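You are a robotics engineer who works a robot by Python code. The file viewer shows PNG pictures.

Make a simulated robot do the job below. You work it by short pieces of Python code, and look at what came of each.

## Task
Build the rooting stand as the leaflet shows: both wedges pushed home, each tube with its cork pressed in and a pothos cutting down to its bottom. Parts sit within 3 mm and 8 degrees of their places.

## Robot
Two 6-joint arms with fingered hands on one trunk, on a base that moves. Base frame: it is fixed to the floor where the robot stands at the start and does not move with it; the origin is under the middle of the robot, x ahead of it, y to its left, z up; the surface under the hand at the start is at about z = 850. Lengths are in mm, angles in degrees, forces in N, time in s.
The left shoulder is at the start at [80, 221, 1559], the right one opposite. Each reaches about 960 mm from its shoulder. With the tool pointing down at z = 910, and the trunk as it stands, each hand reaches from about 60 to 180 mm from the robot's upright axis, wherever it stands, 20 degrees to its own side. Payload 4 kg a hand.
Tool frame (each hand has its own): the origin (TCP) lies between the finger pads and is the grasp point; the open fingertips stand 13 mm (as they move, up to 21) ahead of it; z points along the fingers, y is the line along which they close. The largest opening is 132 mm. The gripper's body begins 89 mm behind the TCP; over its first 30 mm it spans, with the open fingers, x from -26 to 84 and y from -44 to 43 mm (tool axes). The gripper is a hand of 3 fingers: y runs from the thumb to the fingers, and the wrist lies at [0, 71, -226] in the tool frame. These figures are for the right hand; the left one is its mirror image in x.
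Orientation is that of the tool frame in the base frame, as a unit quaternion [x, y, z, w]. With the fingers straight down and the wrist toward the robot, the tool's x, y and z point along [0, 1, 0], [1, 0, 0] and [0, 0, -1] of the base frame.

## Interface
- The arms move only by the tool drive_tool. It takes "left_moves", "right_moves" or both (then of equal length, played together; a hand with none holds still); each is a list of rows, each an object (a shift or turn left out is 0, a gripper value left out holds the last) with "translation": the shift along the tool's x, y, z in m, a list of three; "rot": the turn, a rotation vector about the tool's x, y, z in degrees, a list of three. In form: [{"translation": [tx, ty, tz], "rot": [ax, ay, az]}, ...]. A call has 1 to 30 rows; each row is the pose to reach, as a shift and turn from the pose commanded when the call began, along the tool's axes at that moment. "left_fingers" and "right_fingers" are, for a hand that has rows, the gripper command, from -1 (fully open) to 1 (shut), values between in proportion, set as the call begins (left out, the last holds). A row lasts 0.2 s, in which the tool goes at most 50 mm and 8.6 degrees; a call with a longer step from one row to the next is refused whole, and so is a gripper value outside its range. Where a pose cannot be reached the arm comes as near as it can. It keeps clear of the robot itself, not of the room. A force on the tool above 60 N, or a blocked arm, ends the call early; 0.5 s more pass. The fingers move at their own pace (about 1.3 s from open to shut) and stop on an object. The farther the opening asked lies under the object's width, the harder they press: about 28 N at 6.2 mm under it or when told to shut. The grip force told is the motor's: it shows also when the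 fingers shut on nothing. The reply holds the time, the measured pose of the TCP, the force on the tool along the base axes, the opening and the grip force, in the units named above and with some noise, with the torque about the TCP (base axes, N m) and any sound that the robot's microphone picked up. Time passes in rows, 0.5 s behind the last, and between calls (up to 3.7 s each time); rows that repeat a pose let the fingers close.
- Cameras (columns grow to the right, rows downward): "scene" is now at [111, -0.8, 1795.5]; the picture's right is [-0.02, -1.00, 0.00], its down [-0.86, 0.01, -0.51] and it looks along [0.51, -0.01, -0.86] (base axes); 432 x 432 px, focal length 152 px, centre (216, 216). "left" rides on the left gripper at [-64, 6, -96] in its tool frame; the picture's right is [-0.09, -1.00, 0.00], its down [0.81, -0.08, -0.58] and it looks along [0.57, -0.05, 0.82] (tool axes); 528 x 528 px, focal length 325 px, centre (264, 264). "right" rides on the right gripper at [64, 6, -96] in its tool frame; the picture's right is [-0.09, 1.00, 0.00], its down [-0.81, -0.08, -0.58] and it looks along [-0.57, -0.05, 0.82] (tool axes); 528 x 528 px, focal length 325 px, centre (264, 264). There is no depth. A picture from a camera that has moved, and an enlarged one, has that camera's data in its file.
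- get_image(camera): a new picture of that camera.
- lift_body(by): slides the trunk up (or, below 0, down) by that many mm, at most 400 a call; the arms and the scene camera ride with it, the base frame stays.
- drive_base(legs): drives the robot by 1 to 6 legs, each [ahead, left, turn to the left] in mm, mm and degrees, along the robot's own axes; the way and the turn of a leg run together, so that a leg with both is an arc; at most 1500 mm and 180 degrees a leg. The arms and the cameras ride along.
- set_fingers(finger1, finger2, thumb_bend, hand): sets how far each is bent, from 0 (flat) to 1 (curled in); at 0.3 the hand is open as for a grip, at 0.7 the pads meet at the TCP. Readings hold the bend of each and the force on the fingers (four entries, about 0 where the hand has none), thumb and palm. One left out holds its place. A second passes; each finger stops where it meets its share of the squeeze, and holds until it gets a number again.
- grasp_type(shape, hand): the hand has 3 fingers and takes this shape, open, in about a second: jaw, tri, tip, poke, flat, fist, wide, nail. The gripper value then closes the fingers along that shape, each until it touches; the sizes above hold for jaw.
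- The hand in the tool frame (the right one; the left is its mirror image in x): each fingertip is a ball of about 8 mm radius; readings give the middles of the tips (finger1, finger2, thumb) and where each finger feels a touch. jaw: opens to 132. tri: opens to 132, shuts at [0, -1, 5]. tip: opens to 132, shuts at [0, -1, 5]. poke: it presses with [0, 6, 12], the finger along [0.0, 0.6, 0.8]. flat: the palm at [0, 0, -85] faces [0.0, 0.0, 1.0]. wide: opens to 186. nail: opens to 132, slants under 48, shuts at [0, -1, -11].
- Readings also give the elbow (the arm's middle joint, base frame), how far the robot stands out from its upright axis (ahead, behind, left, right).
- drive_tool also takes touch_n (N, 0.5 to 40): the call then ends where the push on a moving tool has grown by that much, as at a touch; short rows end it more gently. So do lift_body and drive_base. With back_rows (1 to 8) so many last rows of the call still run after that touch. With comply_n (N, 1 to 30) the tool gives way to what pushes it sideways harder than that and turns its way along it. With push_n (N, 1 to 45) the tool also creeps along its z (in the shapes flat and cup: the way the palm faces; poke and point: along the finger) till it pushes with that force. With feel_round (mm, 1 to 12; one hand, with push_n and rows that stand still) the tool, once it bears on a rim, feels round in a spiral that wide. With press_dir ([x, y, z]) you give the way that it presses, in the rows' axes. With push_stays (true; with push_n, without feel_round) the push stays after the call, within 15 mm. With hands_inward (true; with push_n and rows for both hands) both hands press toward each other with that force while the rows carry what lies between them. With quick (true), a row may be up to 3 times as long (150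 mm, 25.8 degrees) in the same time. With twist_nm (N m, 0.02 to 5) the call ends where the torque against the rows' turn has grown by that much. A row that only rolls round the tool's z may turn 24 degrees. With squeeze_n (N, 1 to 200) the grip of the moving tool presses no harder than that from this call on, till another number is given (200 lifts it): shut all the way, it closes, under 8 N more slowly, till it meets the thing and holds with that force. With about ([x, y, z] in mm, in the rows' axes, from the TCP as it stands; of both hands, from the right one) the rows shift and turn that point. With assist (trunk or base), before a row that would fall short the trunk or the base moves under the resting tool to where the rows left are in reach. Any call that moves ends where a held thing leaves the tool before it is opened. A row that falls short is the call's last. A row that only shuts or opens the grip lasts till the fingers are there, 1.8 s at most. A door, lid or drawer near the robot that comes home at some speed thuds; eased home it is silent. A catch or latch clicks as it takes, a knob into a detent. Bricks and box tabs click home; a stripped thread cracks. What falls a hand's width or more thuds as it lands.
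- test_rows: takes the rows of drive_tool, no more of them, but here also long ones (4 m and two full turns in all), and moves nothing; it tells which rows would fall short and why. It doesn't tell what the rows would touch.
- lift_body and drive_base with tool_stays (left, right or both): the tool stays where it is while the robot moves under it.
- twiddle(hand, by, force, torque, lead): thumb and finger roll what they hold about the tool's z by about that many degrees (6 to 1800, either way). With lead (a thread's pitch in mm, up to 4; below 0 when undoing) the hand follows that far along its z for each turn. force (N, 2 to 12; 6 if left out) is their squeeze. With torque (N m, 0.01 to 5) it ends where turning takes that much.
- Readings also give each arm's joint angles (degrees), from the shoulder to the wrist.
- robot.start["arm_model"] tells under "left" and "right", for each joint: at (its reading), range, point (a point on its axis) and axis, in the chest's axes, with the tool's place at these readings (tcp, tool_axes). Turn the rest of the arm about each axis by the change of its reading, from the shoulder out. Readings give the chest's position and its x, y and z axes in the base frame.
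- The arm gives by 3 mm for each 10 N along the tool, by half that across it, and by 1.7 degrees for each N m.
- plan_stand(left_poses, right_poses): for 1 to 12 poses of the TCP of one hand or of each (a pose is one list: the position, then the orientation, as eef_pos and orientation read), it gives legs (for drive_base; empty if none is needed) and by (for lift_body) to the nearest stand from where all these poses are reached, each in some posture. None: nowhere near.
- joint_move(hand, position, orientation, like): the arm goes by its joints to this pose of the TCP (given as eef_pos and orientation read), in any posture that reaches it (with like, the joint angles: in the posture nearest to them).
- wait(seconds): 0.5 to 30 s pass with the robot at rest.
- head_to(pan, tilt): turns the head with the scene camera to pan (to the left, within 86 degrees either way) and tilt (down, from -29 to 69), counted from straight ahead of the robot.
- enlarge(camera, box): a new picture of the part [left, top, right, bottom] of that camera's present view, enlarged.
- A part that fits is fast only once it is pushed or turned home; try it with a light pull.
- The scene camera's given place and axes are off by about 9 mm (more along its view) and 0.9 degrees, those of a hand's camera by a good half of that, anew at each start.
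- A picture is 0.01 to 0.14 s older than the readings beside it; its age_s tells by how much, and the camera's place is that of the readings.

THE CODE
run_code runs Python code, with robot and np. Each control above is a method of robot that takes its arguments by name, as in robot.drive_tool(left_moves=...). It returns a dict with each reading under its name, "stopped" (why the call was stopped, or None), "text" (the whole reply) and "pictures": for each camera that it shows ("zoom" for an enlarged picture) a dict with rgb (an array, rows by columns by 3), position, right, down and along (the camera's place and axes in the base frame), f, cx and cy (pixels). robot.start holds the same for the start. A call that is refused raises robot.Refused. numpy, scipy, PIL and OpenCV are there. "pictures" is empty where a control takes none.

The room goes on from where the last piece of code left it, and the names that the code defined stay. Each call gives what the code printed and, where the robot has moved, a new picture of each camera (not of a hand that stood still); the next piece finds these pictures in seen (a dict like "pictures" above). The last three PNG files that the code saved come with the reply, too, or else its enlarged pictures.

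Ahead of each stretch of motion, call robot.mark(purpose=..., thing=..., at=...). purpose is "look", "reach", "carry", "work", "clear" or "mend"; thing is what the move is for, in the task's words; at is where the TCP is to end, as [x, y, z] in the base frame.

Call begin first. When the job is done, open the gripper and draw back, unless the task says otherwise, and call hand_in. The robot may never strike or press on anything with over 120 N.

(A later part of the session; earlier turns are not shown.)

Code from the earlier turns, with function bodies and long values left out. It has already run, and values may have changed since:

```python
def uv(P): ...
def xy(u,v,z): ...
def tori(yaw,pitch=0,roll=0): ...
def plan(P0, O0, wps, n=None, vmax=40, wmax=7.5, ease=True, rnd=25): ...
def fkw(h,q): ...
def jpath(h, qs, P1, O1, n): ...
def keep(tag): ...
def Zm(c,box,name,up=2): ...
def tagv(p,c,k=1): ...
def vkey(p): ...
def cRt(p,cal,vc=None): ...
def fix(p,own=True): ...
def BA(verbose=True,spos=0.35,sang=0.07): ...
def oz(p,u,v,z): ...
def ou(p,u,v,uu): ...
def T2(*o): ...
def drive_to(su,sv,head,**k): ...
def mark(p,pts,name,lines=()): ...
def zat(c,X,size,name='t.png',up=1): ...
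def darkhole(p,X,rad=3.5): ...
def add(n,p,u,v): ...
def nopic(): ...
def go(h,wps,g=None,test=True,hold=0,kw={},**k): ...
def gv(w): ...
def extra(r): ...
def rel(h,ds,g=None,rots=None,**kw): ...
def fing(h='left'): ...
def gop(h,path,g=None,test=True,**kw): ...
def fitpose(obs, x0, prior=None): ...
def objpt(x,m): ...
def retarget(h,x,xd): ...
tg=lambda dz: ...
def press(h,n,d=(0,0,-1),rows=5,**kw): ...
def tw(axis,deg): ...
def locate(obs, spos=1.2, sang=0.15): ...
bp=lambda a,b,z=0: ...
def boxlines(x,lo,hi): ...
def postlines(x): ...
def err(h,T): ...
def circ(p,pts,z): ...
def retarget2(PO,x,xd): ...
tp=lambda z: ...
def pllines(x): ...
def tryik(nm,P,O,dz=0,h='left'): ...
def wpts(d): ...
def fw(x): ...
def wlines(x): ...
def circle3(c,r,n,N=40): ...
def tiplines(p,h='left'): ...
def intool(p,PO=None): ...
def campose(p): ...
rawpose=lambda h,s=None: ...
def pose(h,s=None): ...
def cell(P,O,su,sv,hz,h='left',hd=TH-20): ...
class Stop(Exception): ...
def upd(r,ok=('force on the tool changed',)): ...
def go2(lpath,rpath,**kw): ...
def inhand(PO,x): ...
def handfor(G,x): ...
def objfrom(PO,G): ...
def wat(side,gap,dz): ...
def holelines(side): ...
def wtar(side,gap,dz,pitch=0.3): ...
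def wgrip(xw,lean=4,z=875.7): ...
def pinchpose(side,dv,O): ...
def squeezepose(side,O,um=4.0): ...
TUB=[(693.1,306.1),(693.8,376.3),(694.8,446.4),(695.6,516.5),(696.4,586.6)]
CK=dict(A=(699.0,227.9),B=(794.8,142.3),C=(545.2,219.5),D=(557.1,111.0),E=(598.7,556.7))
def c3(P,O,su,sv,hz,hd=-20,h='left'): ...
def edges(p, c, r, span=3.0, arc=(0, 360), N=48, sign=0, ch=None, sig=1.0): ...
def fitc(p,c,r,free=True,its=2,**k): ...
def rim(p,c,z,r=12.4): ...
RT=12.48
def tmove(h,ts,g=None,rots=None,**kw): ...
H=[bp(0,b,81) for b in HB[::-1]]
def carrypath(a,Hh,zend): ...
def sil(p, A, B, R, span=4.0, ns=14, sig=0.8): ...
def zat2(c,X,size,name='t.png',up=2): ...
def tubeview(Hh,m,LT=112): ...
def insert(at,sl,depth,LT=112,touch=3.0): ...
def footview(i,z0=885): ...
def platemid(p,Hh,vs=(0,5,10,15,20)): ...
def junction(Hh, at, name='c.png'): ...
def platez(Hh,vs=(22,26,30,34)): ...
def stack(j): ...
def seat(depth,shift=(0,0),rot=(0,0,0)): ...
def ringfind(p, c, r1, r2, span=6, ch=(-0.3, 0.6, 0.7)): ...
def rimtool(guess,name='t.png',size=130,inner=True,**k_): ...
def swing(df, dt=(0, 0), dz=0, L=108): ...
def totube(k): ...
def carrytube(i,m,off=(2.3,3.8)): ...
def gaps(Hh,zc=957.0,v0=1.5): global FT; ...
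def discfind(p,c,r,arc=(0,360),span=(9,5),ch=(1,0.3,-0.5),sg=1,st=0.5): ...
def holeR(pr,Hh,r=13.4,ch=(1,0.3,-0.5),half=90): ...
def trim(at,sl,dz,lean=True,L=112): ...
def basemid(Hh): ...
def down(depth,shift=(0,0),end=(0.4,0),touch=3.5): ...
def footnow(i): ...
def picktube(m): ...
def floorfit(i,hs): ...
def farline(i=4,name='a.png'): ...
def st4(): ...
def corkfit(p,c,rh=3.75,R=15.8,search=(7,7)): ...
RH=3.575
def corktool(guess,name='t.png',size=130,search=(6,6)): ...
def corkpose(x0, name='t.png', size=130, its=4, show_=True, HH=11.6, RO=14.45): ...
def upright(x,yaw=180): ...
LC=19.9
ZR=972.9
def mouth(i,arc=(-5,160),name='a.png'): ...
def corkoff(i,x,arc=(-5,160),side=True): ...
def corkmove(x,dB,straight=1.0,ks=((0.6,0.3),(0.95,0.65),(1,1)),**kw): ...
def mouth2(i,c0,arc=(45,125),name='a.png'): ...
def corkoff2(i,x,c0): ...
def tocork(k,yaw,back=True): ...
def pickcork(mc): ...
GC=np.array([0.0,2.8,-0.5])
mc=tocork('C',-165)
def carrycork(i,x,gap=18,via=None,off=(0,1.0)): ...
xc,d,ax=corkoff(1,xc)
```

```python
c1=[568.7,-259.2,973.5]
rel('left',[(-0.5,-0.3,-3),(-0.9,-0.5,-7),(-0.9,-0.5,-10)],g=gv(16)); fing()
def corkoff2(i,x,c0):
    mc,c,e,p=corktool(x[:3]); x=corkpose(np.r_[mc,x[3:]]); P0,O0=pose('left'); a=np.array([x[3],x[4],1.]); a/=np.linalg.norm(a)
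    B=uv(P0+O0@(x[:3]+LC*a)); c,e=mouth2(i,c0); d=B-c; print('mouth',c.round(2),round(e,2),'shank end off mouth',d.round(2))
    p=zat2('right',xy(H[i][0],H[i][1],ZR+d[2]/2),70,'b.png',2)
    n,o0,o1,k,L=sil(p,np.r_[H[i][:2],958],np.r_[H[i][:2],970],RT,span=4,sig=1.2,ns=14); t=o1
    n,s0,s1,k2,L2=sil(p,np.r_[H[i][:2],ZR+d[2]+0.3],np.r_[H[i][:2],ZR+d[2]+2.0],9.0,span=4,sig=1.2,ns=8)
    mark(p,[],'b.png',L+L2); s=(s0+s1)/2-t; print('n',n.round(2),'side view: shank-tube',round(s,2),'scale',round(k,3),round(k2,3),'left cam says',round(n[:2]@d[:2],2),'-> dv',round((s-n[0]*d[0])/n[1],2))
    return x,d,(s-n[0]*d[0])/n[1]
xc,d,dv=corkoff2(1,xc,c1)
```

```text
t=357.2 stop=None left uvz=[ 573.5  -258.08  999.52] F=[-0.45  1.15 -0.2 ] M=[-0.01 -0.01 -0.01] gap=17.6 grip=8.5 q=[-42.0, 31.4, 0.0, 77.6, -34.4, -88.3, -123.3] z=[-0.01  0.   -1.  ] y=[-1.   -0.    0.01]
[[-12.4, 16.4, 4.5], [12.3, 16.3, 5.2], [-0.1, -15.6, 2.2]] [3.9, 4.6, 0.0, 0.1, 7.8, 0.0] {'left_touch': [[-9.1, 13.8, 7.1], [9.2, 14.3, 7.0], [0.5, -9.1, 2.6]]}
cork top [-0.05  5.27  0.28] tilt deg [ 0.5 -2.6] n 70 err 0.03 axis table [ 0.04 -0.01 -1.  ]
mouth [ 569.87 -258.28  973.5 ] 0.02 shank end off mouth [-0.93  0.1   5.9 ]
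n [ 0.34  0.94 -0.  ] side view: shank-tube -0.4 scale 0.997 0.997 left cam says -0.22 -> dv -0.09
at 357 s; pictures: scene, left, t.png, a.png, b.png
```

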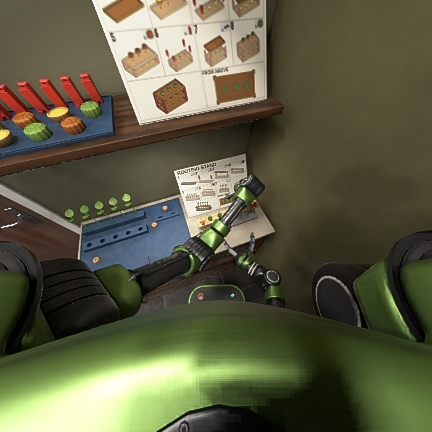

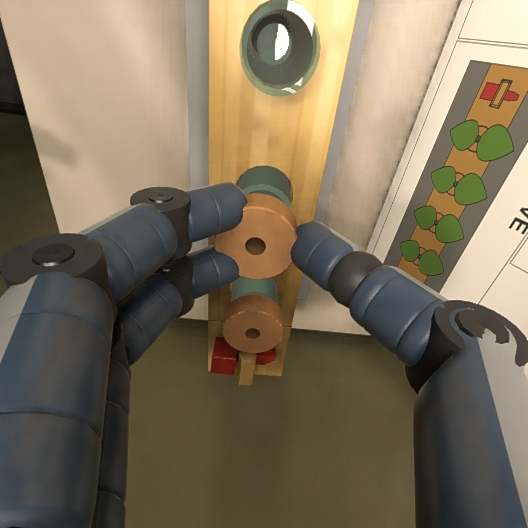

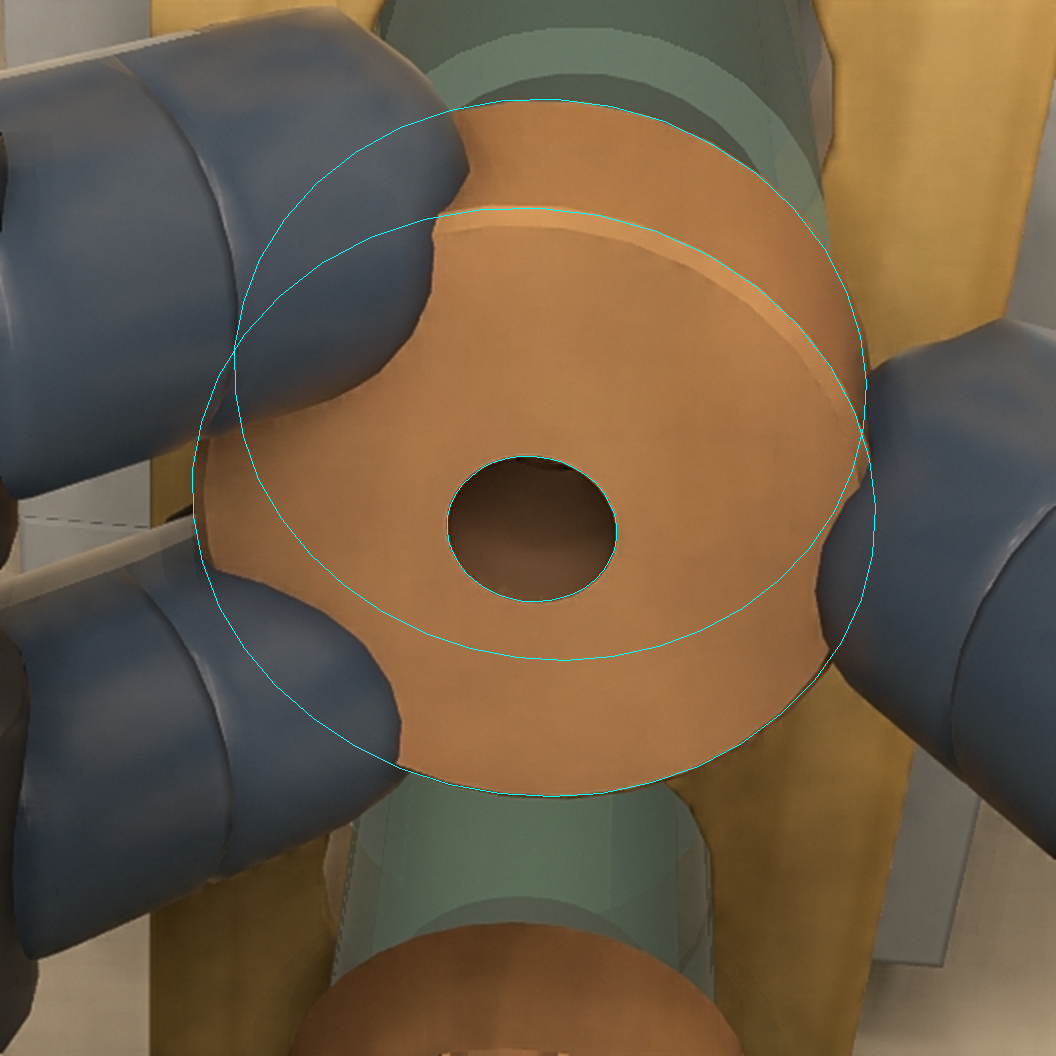

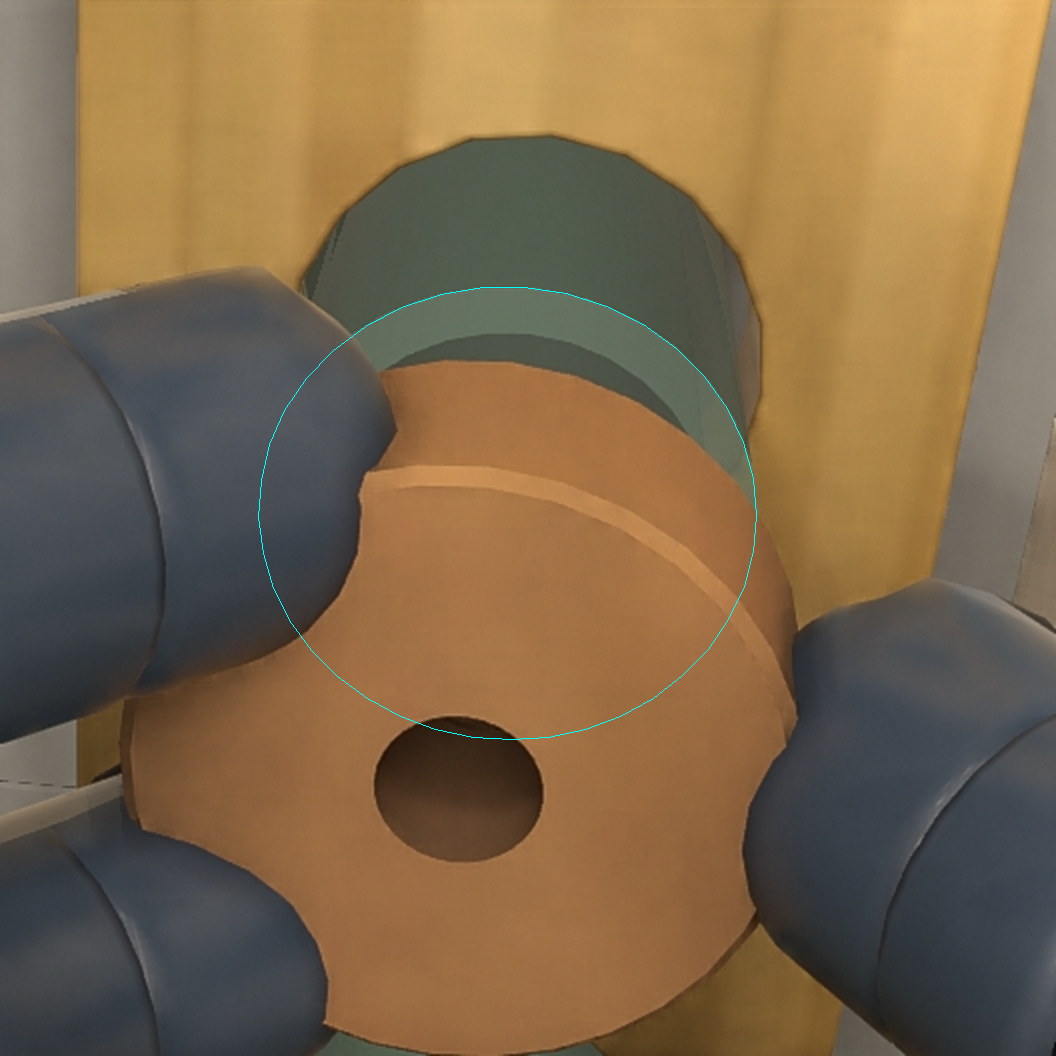

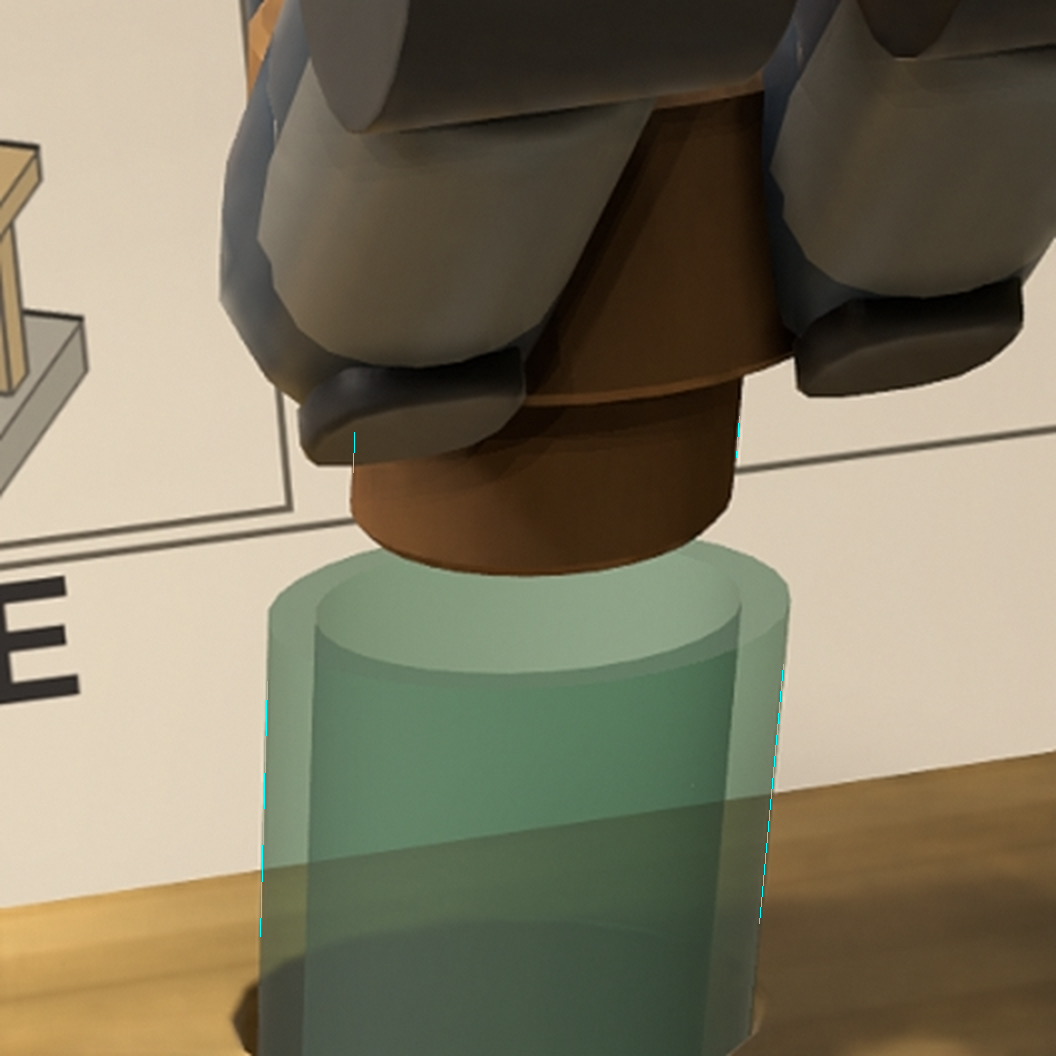

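```python
def presscork(i,x,sh,gap,end=(0,0)):
    robot.mark(purpose='work',thing='cork',at=xy(H[i][0]+4,H[i][1],984).tolist())
    s=np.array(sh,float); e=np.array(end,float); D=gap+9.8
    r=rel('left',[np.r_[s*0.8,-gap*0.35],np.r_[s,-gap*0.75],np.r_[s+e*.3,-gap-2.5],np.r_[s+e*.7,-gap-6.5],np.r_[s+e,-D]],touch_n=7); fing()
    return 'snap' in r['text']
def pullcheck(i):
    pa=zat2('right',xy(H[i][0],H[i][1],925),170,'a.png',2)
    rel('left',[(0,0,2),(0,0,4)]); fing()
    pb=zat2('right',xy(H[i][0],H[i][1],925),170,'c.png',2)
ok=presscork(1,xc,(0.9,0.05),5.9,(0.6,0)); print(ok)
if ok: pullcheck(1)
```

```text
t=358.8 stop=None left uvz=[ 575.51 -257.65  984.93] F=[-0.59 -0.08  4.6 ] M=[-0.    0.09  0.05] gap=18.2 grip=9.2 q=[-41.7, 31.2, 0.0, 75.6, -34.3, -86.3, -122.2] z=[-0.01  0.   -1.  ] y=[-1.   -0.    0.01]
  > heard: snap
[[-12.4, 16.4, 4.5], [12.3, 16.3, 5.2], [-0.1, -15.6, 2.2]] [3.7, 4.3, 0.1, 0.0, 5.5, 0.0] {'left_touch': [[-9.2, 14.1, 6.9], [9.5, 14.0, 6.4], [-0.5, -8.9, 3.3]]}
True
t=359.8 stop=None left uvz=[ 575.87 -256.86  986.61] F=[-1.05 -0.44 -0.4 ] M=[0.01 0.07 0.03] gap=18.0 grip=8.5 q=[-41.8, 30.9, 0.0, 76.3, -34.5, -86.5, -122.4] z=[-0. -0. -1.] y=[-1. -0.  0.]
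[[-12.4, 16.4, 4.5], [12.3, 16.3, 5.2], [-0.1, -15.6, 2.2]] [4.6, 5.6, 0.1, 0.1, 7.6, 0.0] {'left_touch': [[-8.4, 13.6, 7.3], [7.7, 13.9, 8.0], [-0.8, -9.2, 3.3]]}
at 360 s; pictures: scene, left, a.png, c.png
```

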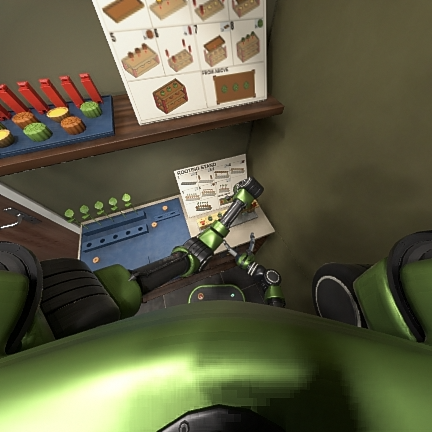

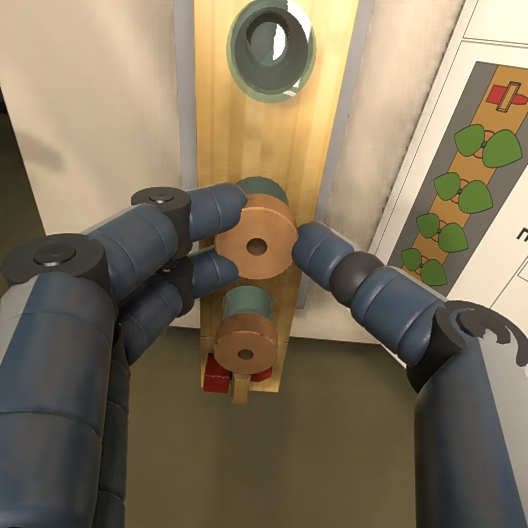

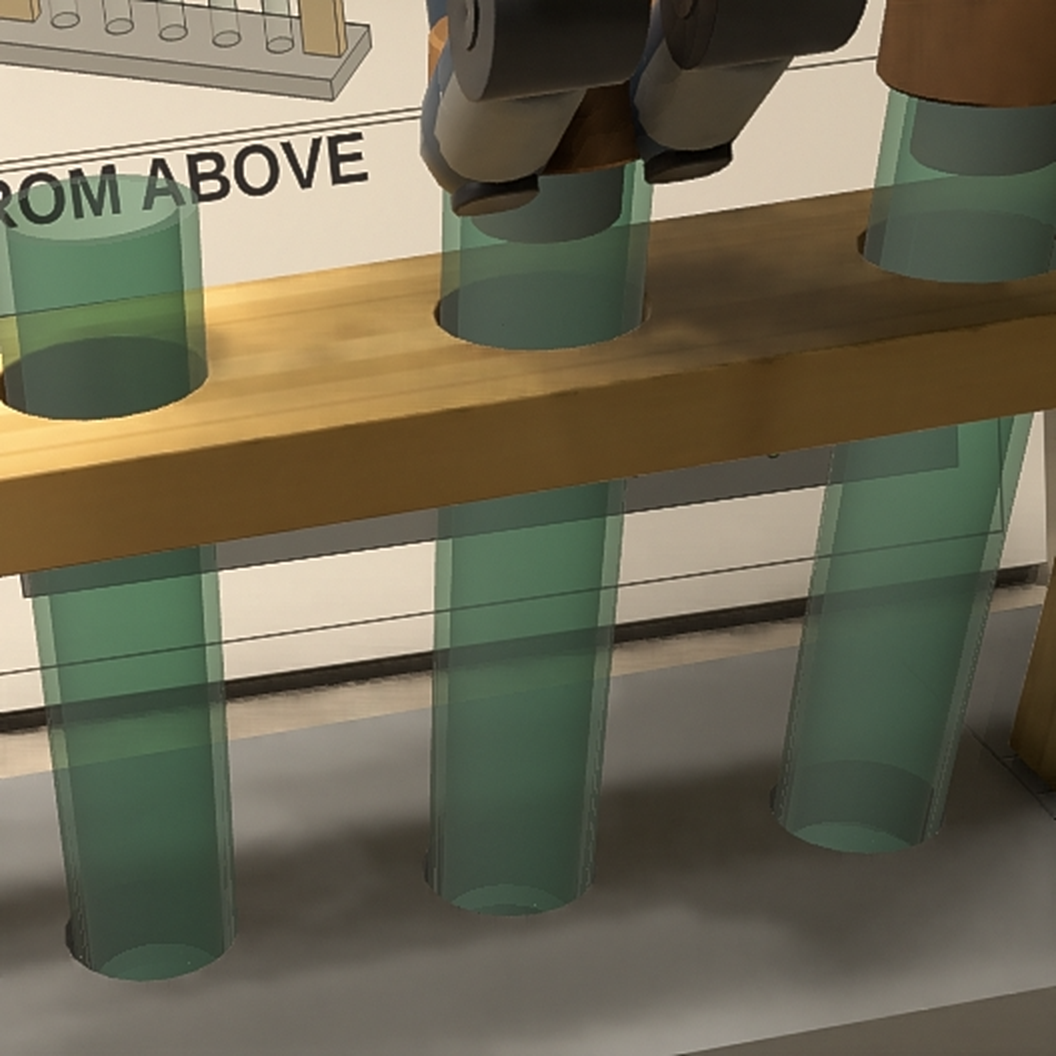

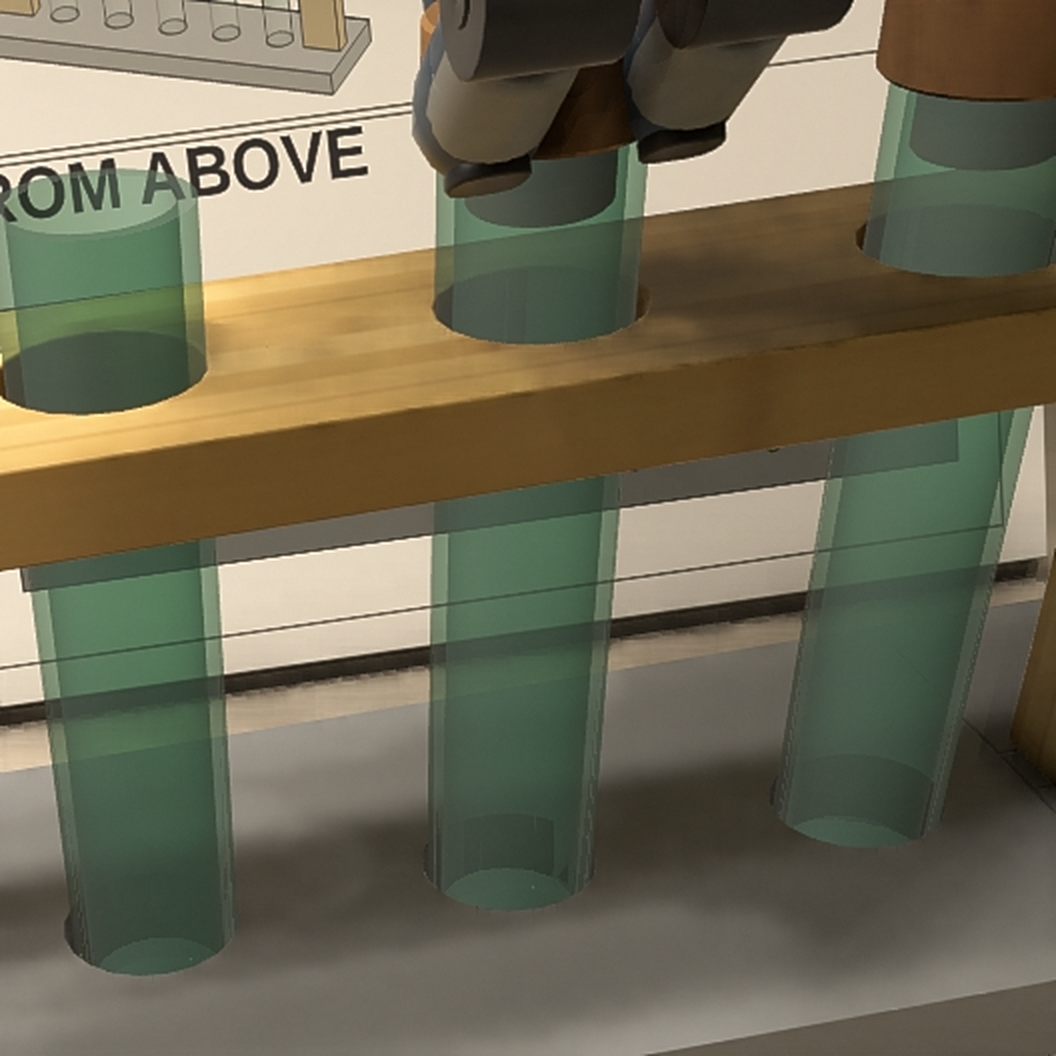

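```python
p=zat2('scene',xy(720,200,870),80,'a.png',2)
mark(p,[xy(*CK[k],880) for k in 'AB'],'a.png',[[xy(u,v,873) for u,v in[(721,66),(762,66),(762,226),(721,226),(721,66)]]])
print(TUB)
```

```text
[(693.1, 306.1), (693.8, 376.3), (694.8, 446.4), (696.6, 515.6), (697.6, 585.6)]
at 360 s; pictures: a.png
```

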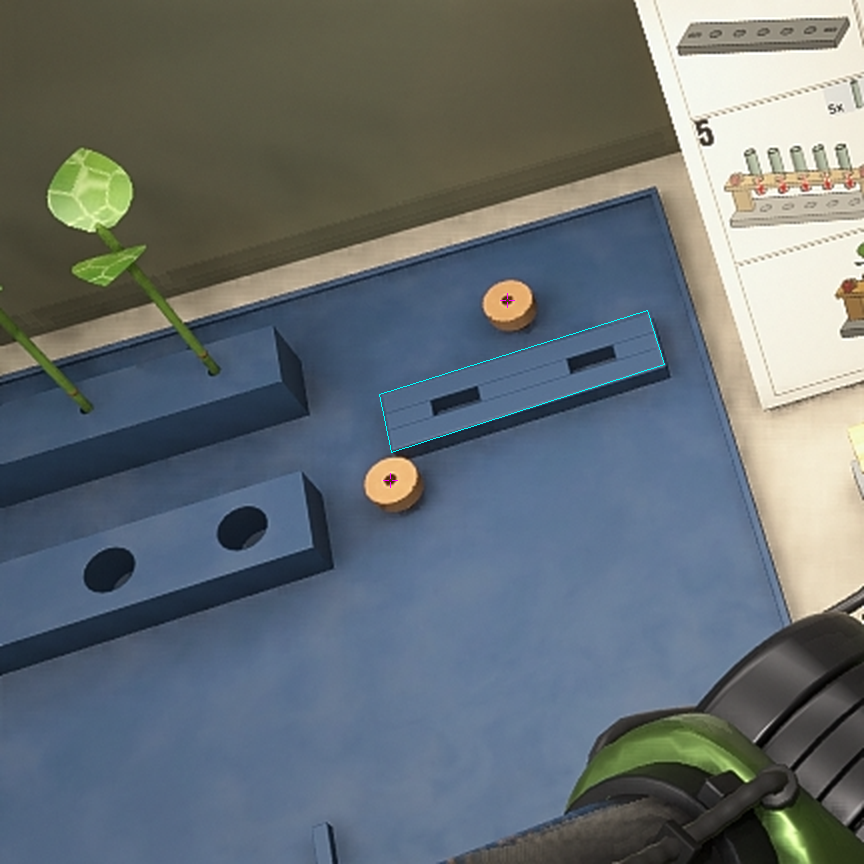

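```python
def tocork(k,yaw,back=2.5,w=44):
    if back: rel('left',[(0,0,-back)])
    P0,O0=pose('left'); a=uv(P0); O=tori(yaw); t=uv(xy(*CK[k],0)-O@np.array([0,2.8,0]))[:2]
    robot.mark(purpose='clear',thing='cork',at=xy(a[0],a[1],1010).tolist())
    rel('left',[(0,0,0)],g=gv(w))
    robot.mark(purpose='reach',thing='cork',at=xy(t[0],t[1],880).tolist())
    mid=-180+(yaw+180)*0.5
    wps=[(xy(a[0],a[1],1010),O0),(xy(a[0]+3,a[1]+30,1018),tori(-177)),(xy(a[0]+min((t[0]-a[0])*0.4,70),min(t[1]-70,35),1012),tori(mid)),(xy(t[0]-5,t[1]-5,955),O),(xy(t[0],t[1],932),O),(xy(t[0],t[1],915),O)]
    gop('left',plan(P0,O0,wps,rnd=12,vmax=44))
    P0,O0=pose('left'); mc,c,e,p=corktool(O0.T@(xy(*CK[k],879.6)-P0),search=(9,9)); print(mc,c,e); return mc
def pickcork(mc,w=17):
    d=mc-GC
    tmove('left',[d*[.5,.5,.25],d*[.8,.8,.6],d*[.85,.85,.87],d*[.85,.85,1.0]])
    mc,c,e,p=corktool(GC); print(mc,c,e)
    if abs(mc[0]-GC[0])>1.8 or abs(mc[1]-GC[1])>2.6 or abs(mc[2]-GC[2])>2.6:
        tmove('left',[(mc-GC)*0.8]); mc,c,e,p=corktool(GC); print(mc,c,e)
    if abs(mc[0]-GC[0])>2.0 or abs(mc[1]-GC[1])>2.8 or abs(mc[2]-GC[2])>2.9: raise Stop('off centre')
    tmove('left',[(0,0,0)],g=gv(w)); fing()
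    mc,c,e,p=corktool([0,4.5,mc[2]]); return corkpose(np.r_[mc,0,-0.03],its=5)
mc=tocork('A',-135)
```

```text
t=360.3 stop=None left uvz=[ 576.74 -258.32  985.58] F=[-1.29 -0.17  0.6 ] M=[ 0.01  0.12 -0.03] gap=18.0 grip=8.4 q=[-41.7, 31.1, 0.0, 75.7, -34.5, -86.2, -122.2] z=[-0. -0. -1.] y=[-1. -0.  0.]
t=361.6 stop=None left uvz=[ 576.14 -258.51  983.81] F=[0.4  0.05 1.1 ] M=[0.02 0.02 0.01] gap=44.3 grip=0.1 q=[-41.8, 31.0, 0.0, 75.7, -34.6, -86.1, -122.1] z=[-0.  0. -1.] y=[-1. -0.  0.]
t=365.8 stop=None left uvz=[701.69 229.31 915.02] F=[ 0.11 -0.09  0.2 ] M=[ 0.03  0.02 -0.02] gap=44.1 grip=0.1 q=[11.8, 6.0, 0.0, 100.3, -31.3, -81.0, -129.0] z=[-0.  0. -1.] y=[-0.71 -0.71  0.  ]
[-0.05  3.51 35.13] [699.12 226.87 879.9 ] 0.01
at 366 s; pictures: scene, left, t.png
```

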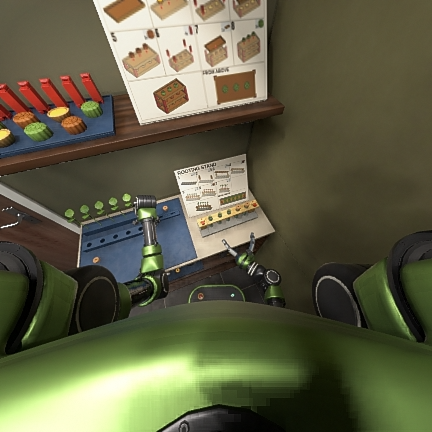

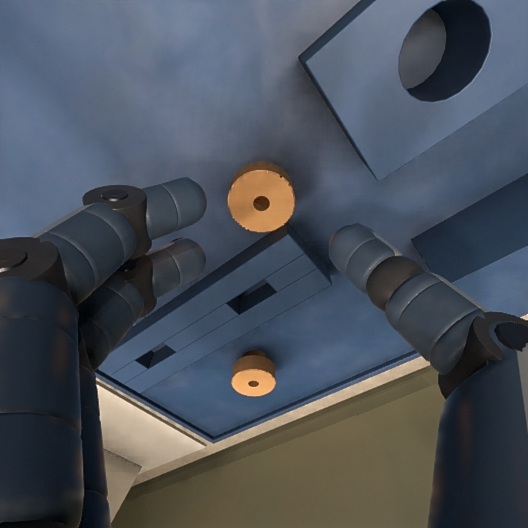

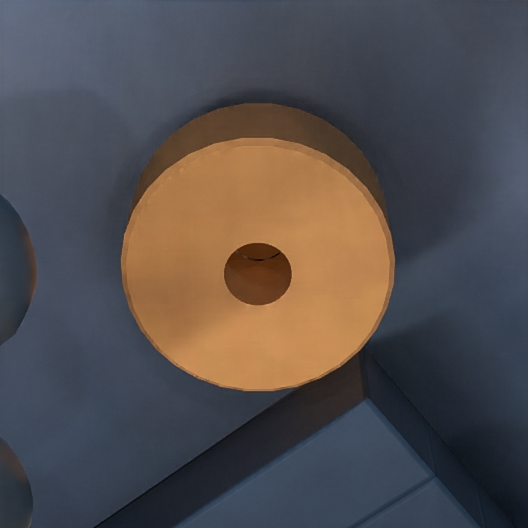

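```python
p=robot.get_image(camera='left')['pictures']['left']; p['cam']='left'; P0,O0=pose('left')
for nm,(u,v,z) in {'corner':(289,234,873),'far corner':(331,282,873),'edge':(102,375,873),'rack':(378,180,888),'rack2':(301,60,888)}.items():
    X=oz(p,u,v,z); print(nm,X.round(1),(O0.T@(xy(*X)-P0)).round(1))
pB=zat2('left',xy(*CK['B'],879.6),60,'a.png',1); c=discfind(pB,np.r_[CK['B'],879.7],RH,span=(7,7),sg=1); c,r,e,E=fitc(pB,c,RH,sign=1,span=1.0,ch=(1,0,0)); print('B',c,r,e)
X=O0.T@(xy(*oz(p,289,234,873))-P0)
if X[0]>12: xc=pickcork(mc)
```

```text
corner [722.1 225.  873. ] [ 17.5 -11.4  42. ]
far corner [759.7 224.8 873. ] [ 44.2 -37.9  41.9]
edge [730.   61.5 873. ] [138.8  98.4  41.9]
rack [717.1 270.3 888. ] [-18.1 -39.9  27. ]
rack2 [666.4 270.2 888. ] [-53.9  -3.9  27.1]
B [794.75 141.17 879.7 ] 3.5775274365748477 0.006981341019440368
t=366.9 stop=None left uvz=[699.57 228.27 882.57] F=[-0.13  0.19  0.4 ] M=[0.03 0.02 0.01] gap=44.1 grip=0.1 q=[11.6, 5.1, 0.0, 95.8, -32.0, -76.6, -125.9] z=[-0. -0. -1.] y=[-0.71 -0.71  0.  ]
[0.79 1.04 1.22] [699.39 226.97 881.35] 0.0
t=368.1 stop=None left uvz=[699.88 228.71 881.96] F=[-0.73  0.21  0.1 ] M=[-0.03 -0.    0.03] gap=23.0 grip=27.6 q=[11.6, 5.1, 0.0, 95.7, -32.0, -76.4, -125.9] z=[-0.  0. -1.] y=[-0.71 -0.7  -0.  ]
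[[-11.3, 14.9, 4.6], [12.4, 18.9, 5.0], [-0.5, -15.5, 2.8]] [11.8, 14.4, 0.0, 0.0, 23.0, 0.1] {'left_touch': [[-7.3, 12.6, 5.8], [8.4, 15.5, 4.6], [0.3, -9.9, 1.9]]}
cork top [ 1.41  4.95 -0.99] tilt deg [-2.2 -5.4] n 72 err 0.016 axis table [ 0.04  0.09 -0.99]
at 368 s; pictures: scene, left, a.png, t.png
```

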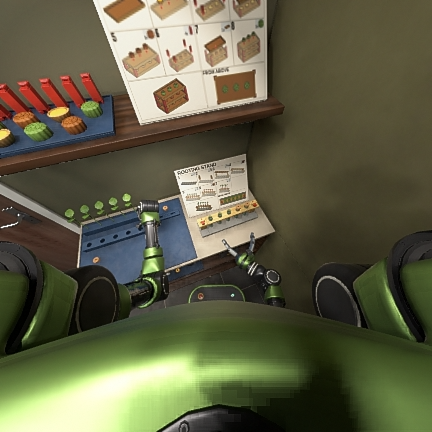

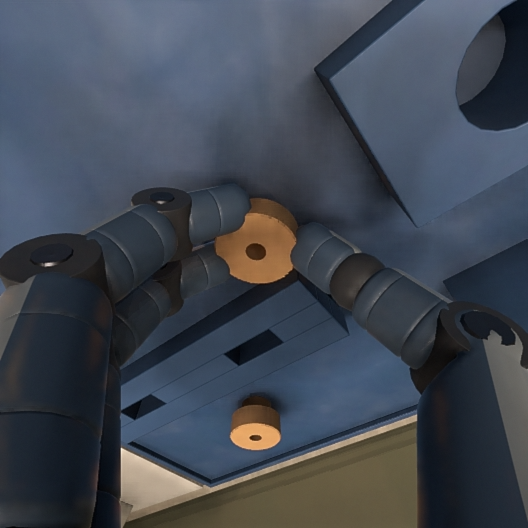

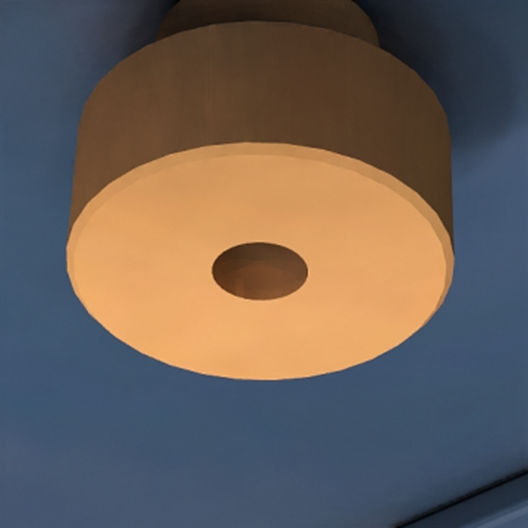

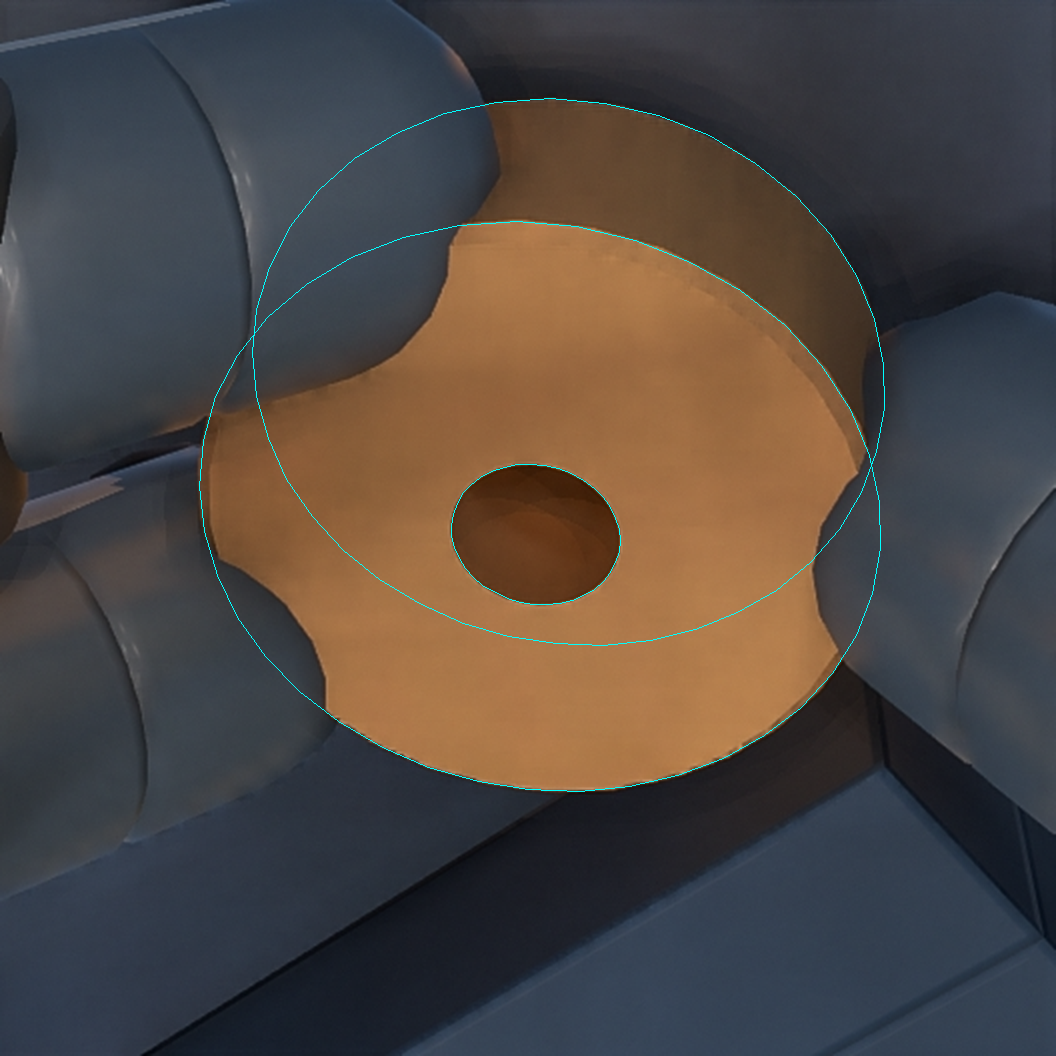

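```python
def carrycork(i,x,gap=18,via=None,off=(0,1.0),k=0.5):
    P0,O0=pose('left'); a=uv(P0); xx=np.array(x); xx[3:]*=k; xx[2]=0; O=upright(xx); T=uv(xy(H[i][0]+off[0],H[i][1]+off[1],974+LC+gap)-O@xx[:3])
    robot.mark(purpose='carry',thing='cork',at=xy(T[0],T[1],T[2]-gap-8).tolist())
    y0=np.degrees(np.arctan2(*uv(O0[:,1])[1::-1])); y0=y0-360 if y0>90 else y0
    wps=[(xy(a[0],a[1],a[2]+40),O0)]+(via or [])+[(xy(T[0]+min((a[0]-T[0])*0.3,55),35,1022),upright(xx,-180+(y0+180)*0.3)),(xy(T[0],T[1]+25,1030),O),(xy(T[0],T[1],T[2]+14),O),(xy(*T),O)]
    path=[(P0+[0,0,5],O0)]+plan(P0+[0,0,5],O0,wps,rnd=12,vmax=44)
    gop('left',path); fing()
    mc,c,e,p=corktool(xx[:3]); return np.r_[mc,xx[3:]]
def corkoff(i,x,arc=(5,150)):
    x=corkpose(x,its=5); P0,O0=pose('left'); a=np.array([x[3],x[4],1.]); a/=np.linalg.norm(a)
    B=uv(P0+O0@(x[:3]+LC*a)); c,e=mouth(i,arc); d=B-c; print('mouth',c.round(2),round(e,2),'shank end off mouth',d.round(2))
    p=zat2('right',xy(H[i][0],H[i][1],ZR+d[2]/2),70,'b.png',2)
    n,o0,o1,k,L=sil(p,np.r_[H[i][:2],958],np.r_[H[i][:2],970],RT,span=4,sig=1.2,ns=14); t=o1
    n,s0,s1,k2,L2=sil(p,np.r_[H[i][:2],ZR+d[2]-0.5],np.r_[H[i][:2],ZR+d[2]+1.0],9.0,span=6,sig=1.2,ns=8)
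    mark(p,[],'b.png',L+L2); s=(s0+s1)/2-t; print('n',n.round(2),'side view: shank-tube',round(s,2),'scale',round(k,3),round(k2,3),'left cam says',round(n[:2]@d[:2],2))
    return x,d,c
xc=carrycork(2,xc)
xc,d,c1=corkoff(2,xc)
```

```text
t=372.4 stop=None left uvz=[ 576.71 -199.62 1009.91] F=[ 0.01 -0.1  -0.1 ] M=[ 0.03 -0.03 -0.02] gap=21.7 grip=21.2 q=[-37.3, 24.4, 0.0, 91.3, -30.2, -92.2, -129.7] z=[-0.05 -0.02 -1.  ] y=[-1.   -0.    0.05]
[[-12.1, 13.9, 4.1], [12.1, 18.9, 4.0], [-1.1, -16.0, 2.6]] [8.8, 12.4, 0.0, 0.0, 18.1, 0.0] {'left_touch': [[-9.2, 11.3, 4.7], [8.6, 15.4, 4.6], [0.1, -11.2, 3.0]]}
cork top [ 1.39  3.91 -0.45] tilt deg [-1.5 -2.3] n 72 err 0.029 axis table [-0.01  0.01 -1.  ]
mouth [ 569.66 -202.9   975.72] 0.02 shank end off mouth [ 3.03  2.06 14.94]
n [ 0.13  0.99 -0.  ] side view: shank-tube -2.25 scale 0.997 0.966 left cam says 2.43
at 372 s; pictures: scene, left, t.png, a.png, b.png
```

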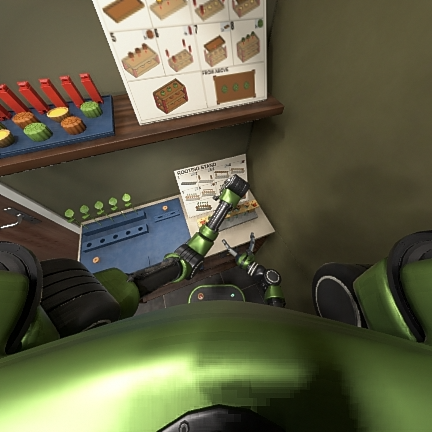

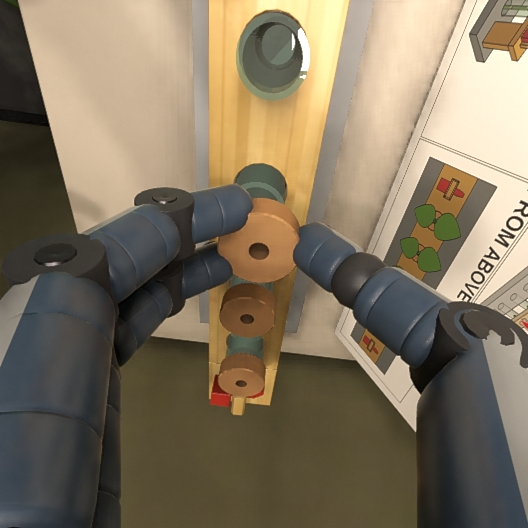

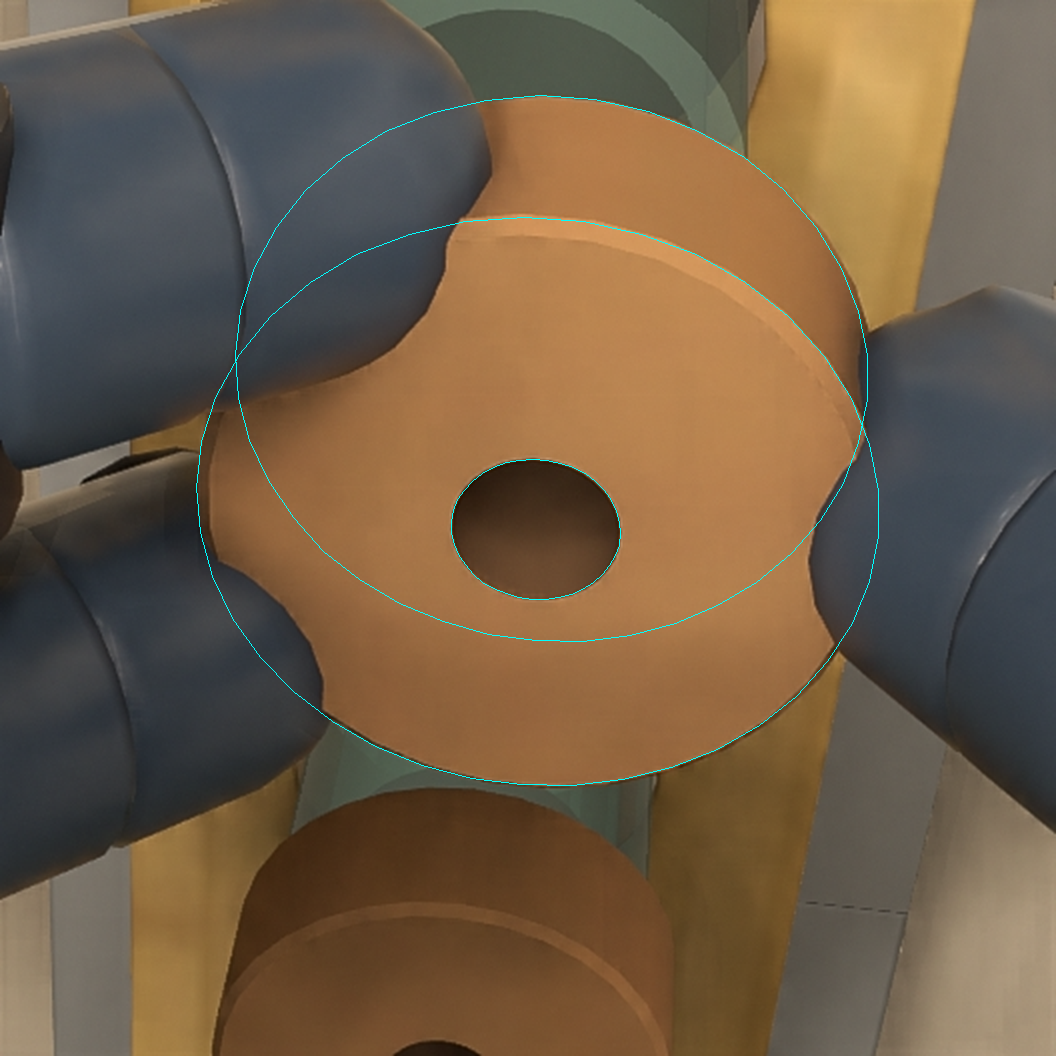

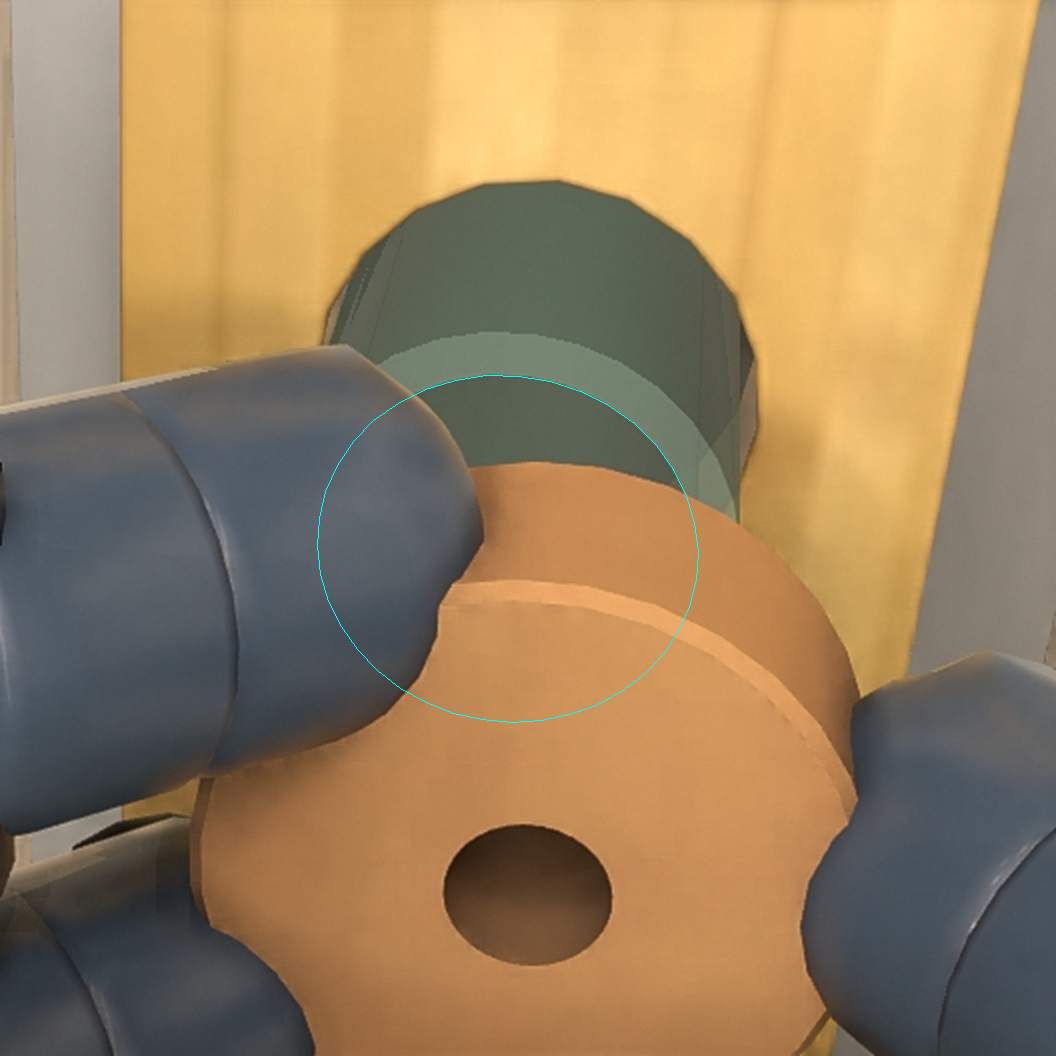

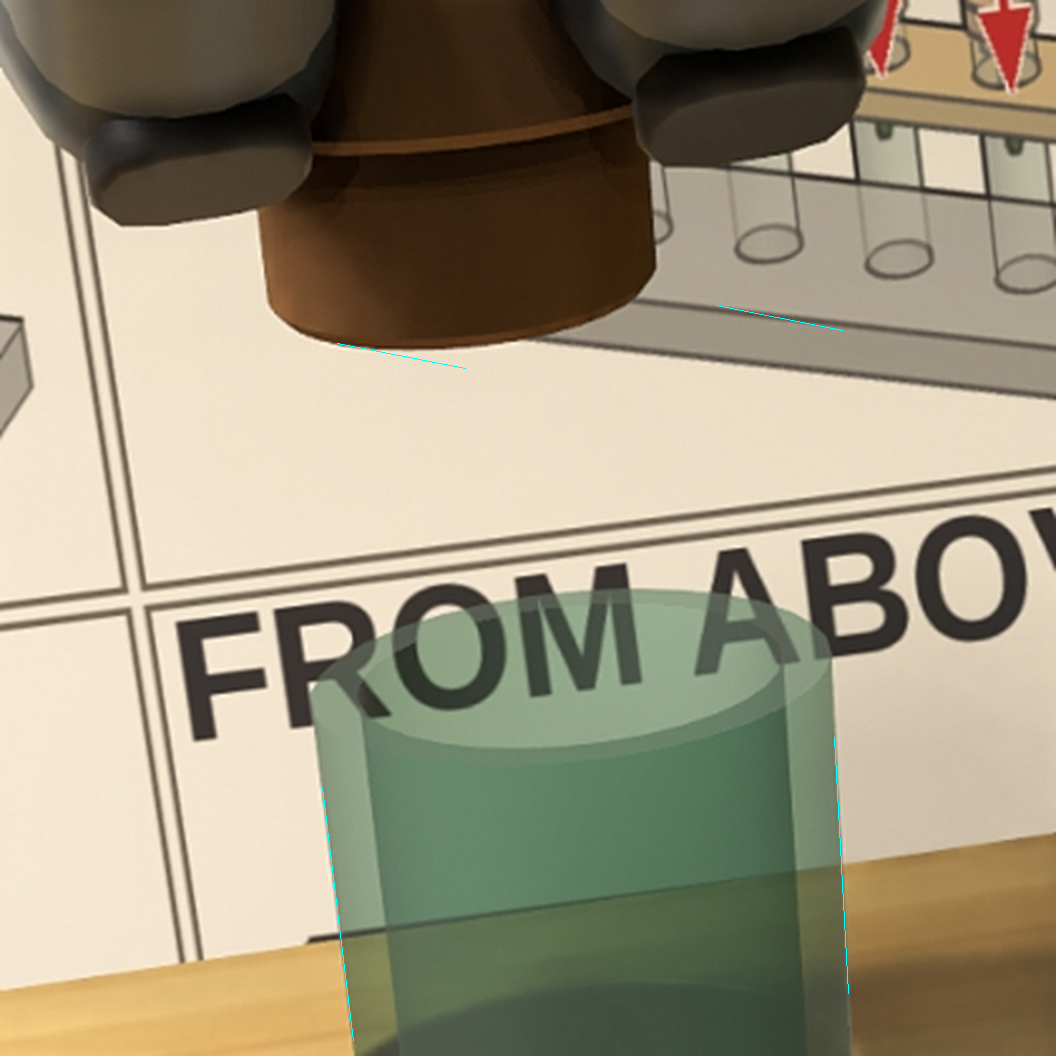

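```python
def lowercork(i,x,sh,dz,c0):
    s=np.array(sh,float); rel('left',[np.r_[s*.6,-dz*.3],np.r_[s*.95,-dz*.68],np.r_[s,-dz]])
    return corkoff2(i,x,c0)
xc,d,dv=lowercork(2,xc,(-2.5,-2.9),12,[569.7,-203.8,973.5])
```

```text
t=373.3 stop=None left uvz=[ 574.37 -200.79  998.65] F=[-0.2  -0.03  0.1 ] M=[0.01 0.02 0.03] gap=21.7 grip=21.2 q=[-37.8, 24.0, 0.0, 89.9, -30.3, -90.9, -128.5] z=[-0.05 -0.02 -1.  ] y=[-1.   -0.    0.05]
cork top [ 1.37  3.91 -0.47] tilt deg [-1.5 -2.5] n 72 err 0.03 axis table [-0.    0.01 -1.  ]
mouth [ 569.57 -201.6   973.5 ] 0.03 shank end off mouth [ 0.85 -0.41  5.94]
n [ 0.13  0.99 -0.  ] side view: shank-tube -0.25 scale 0.997 0.989 left cam says -0.3 -> dv -0.36
at 373 s; pictures: scene, left, t.png, a.png, b.png
```

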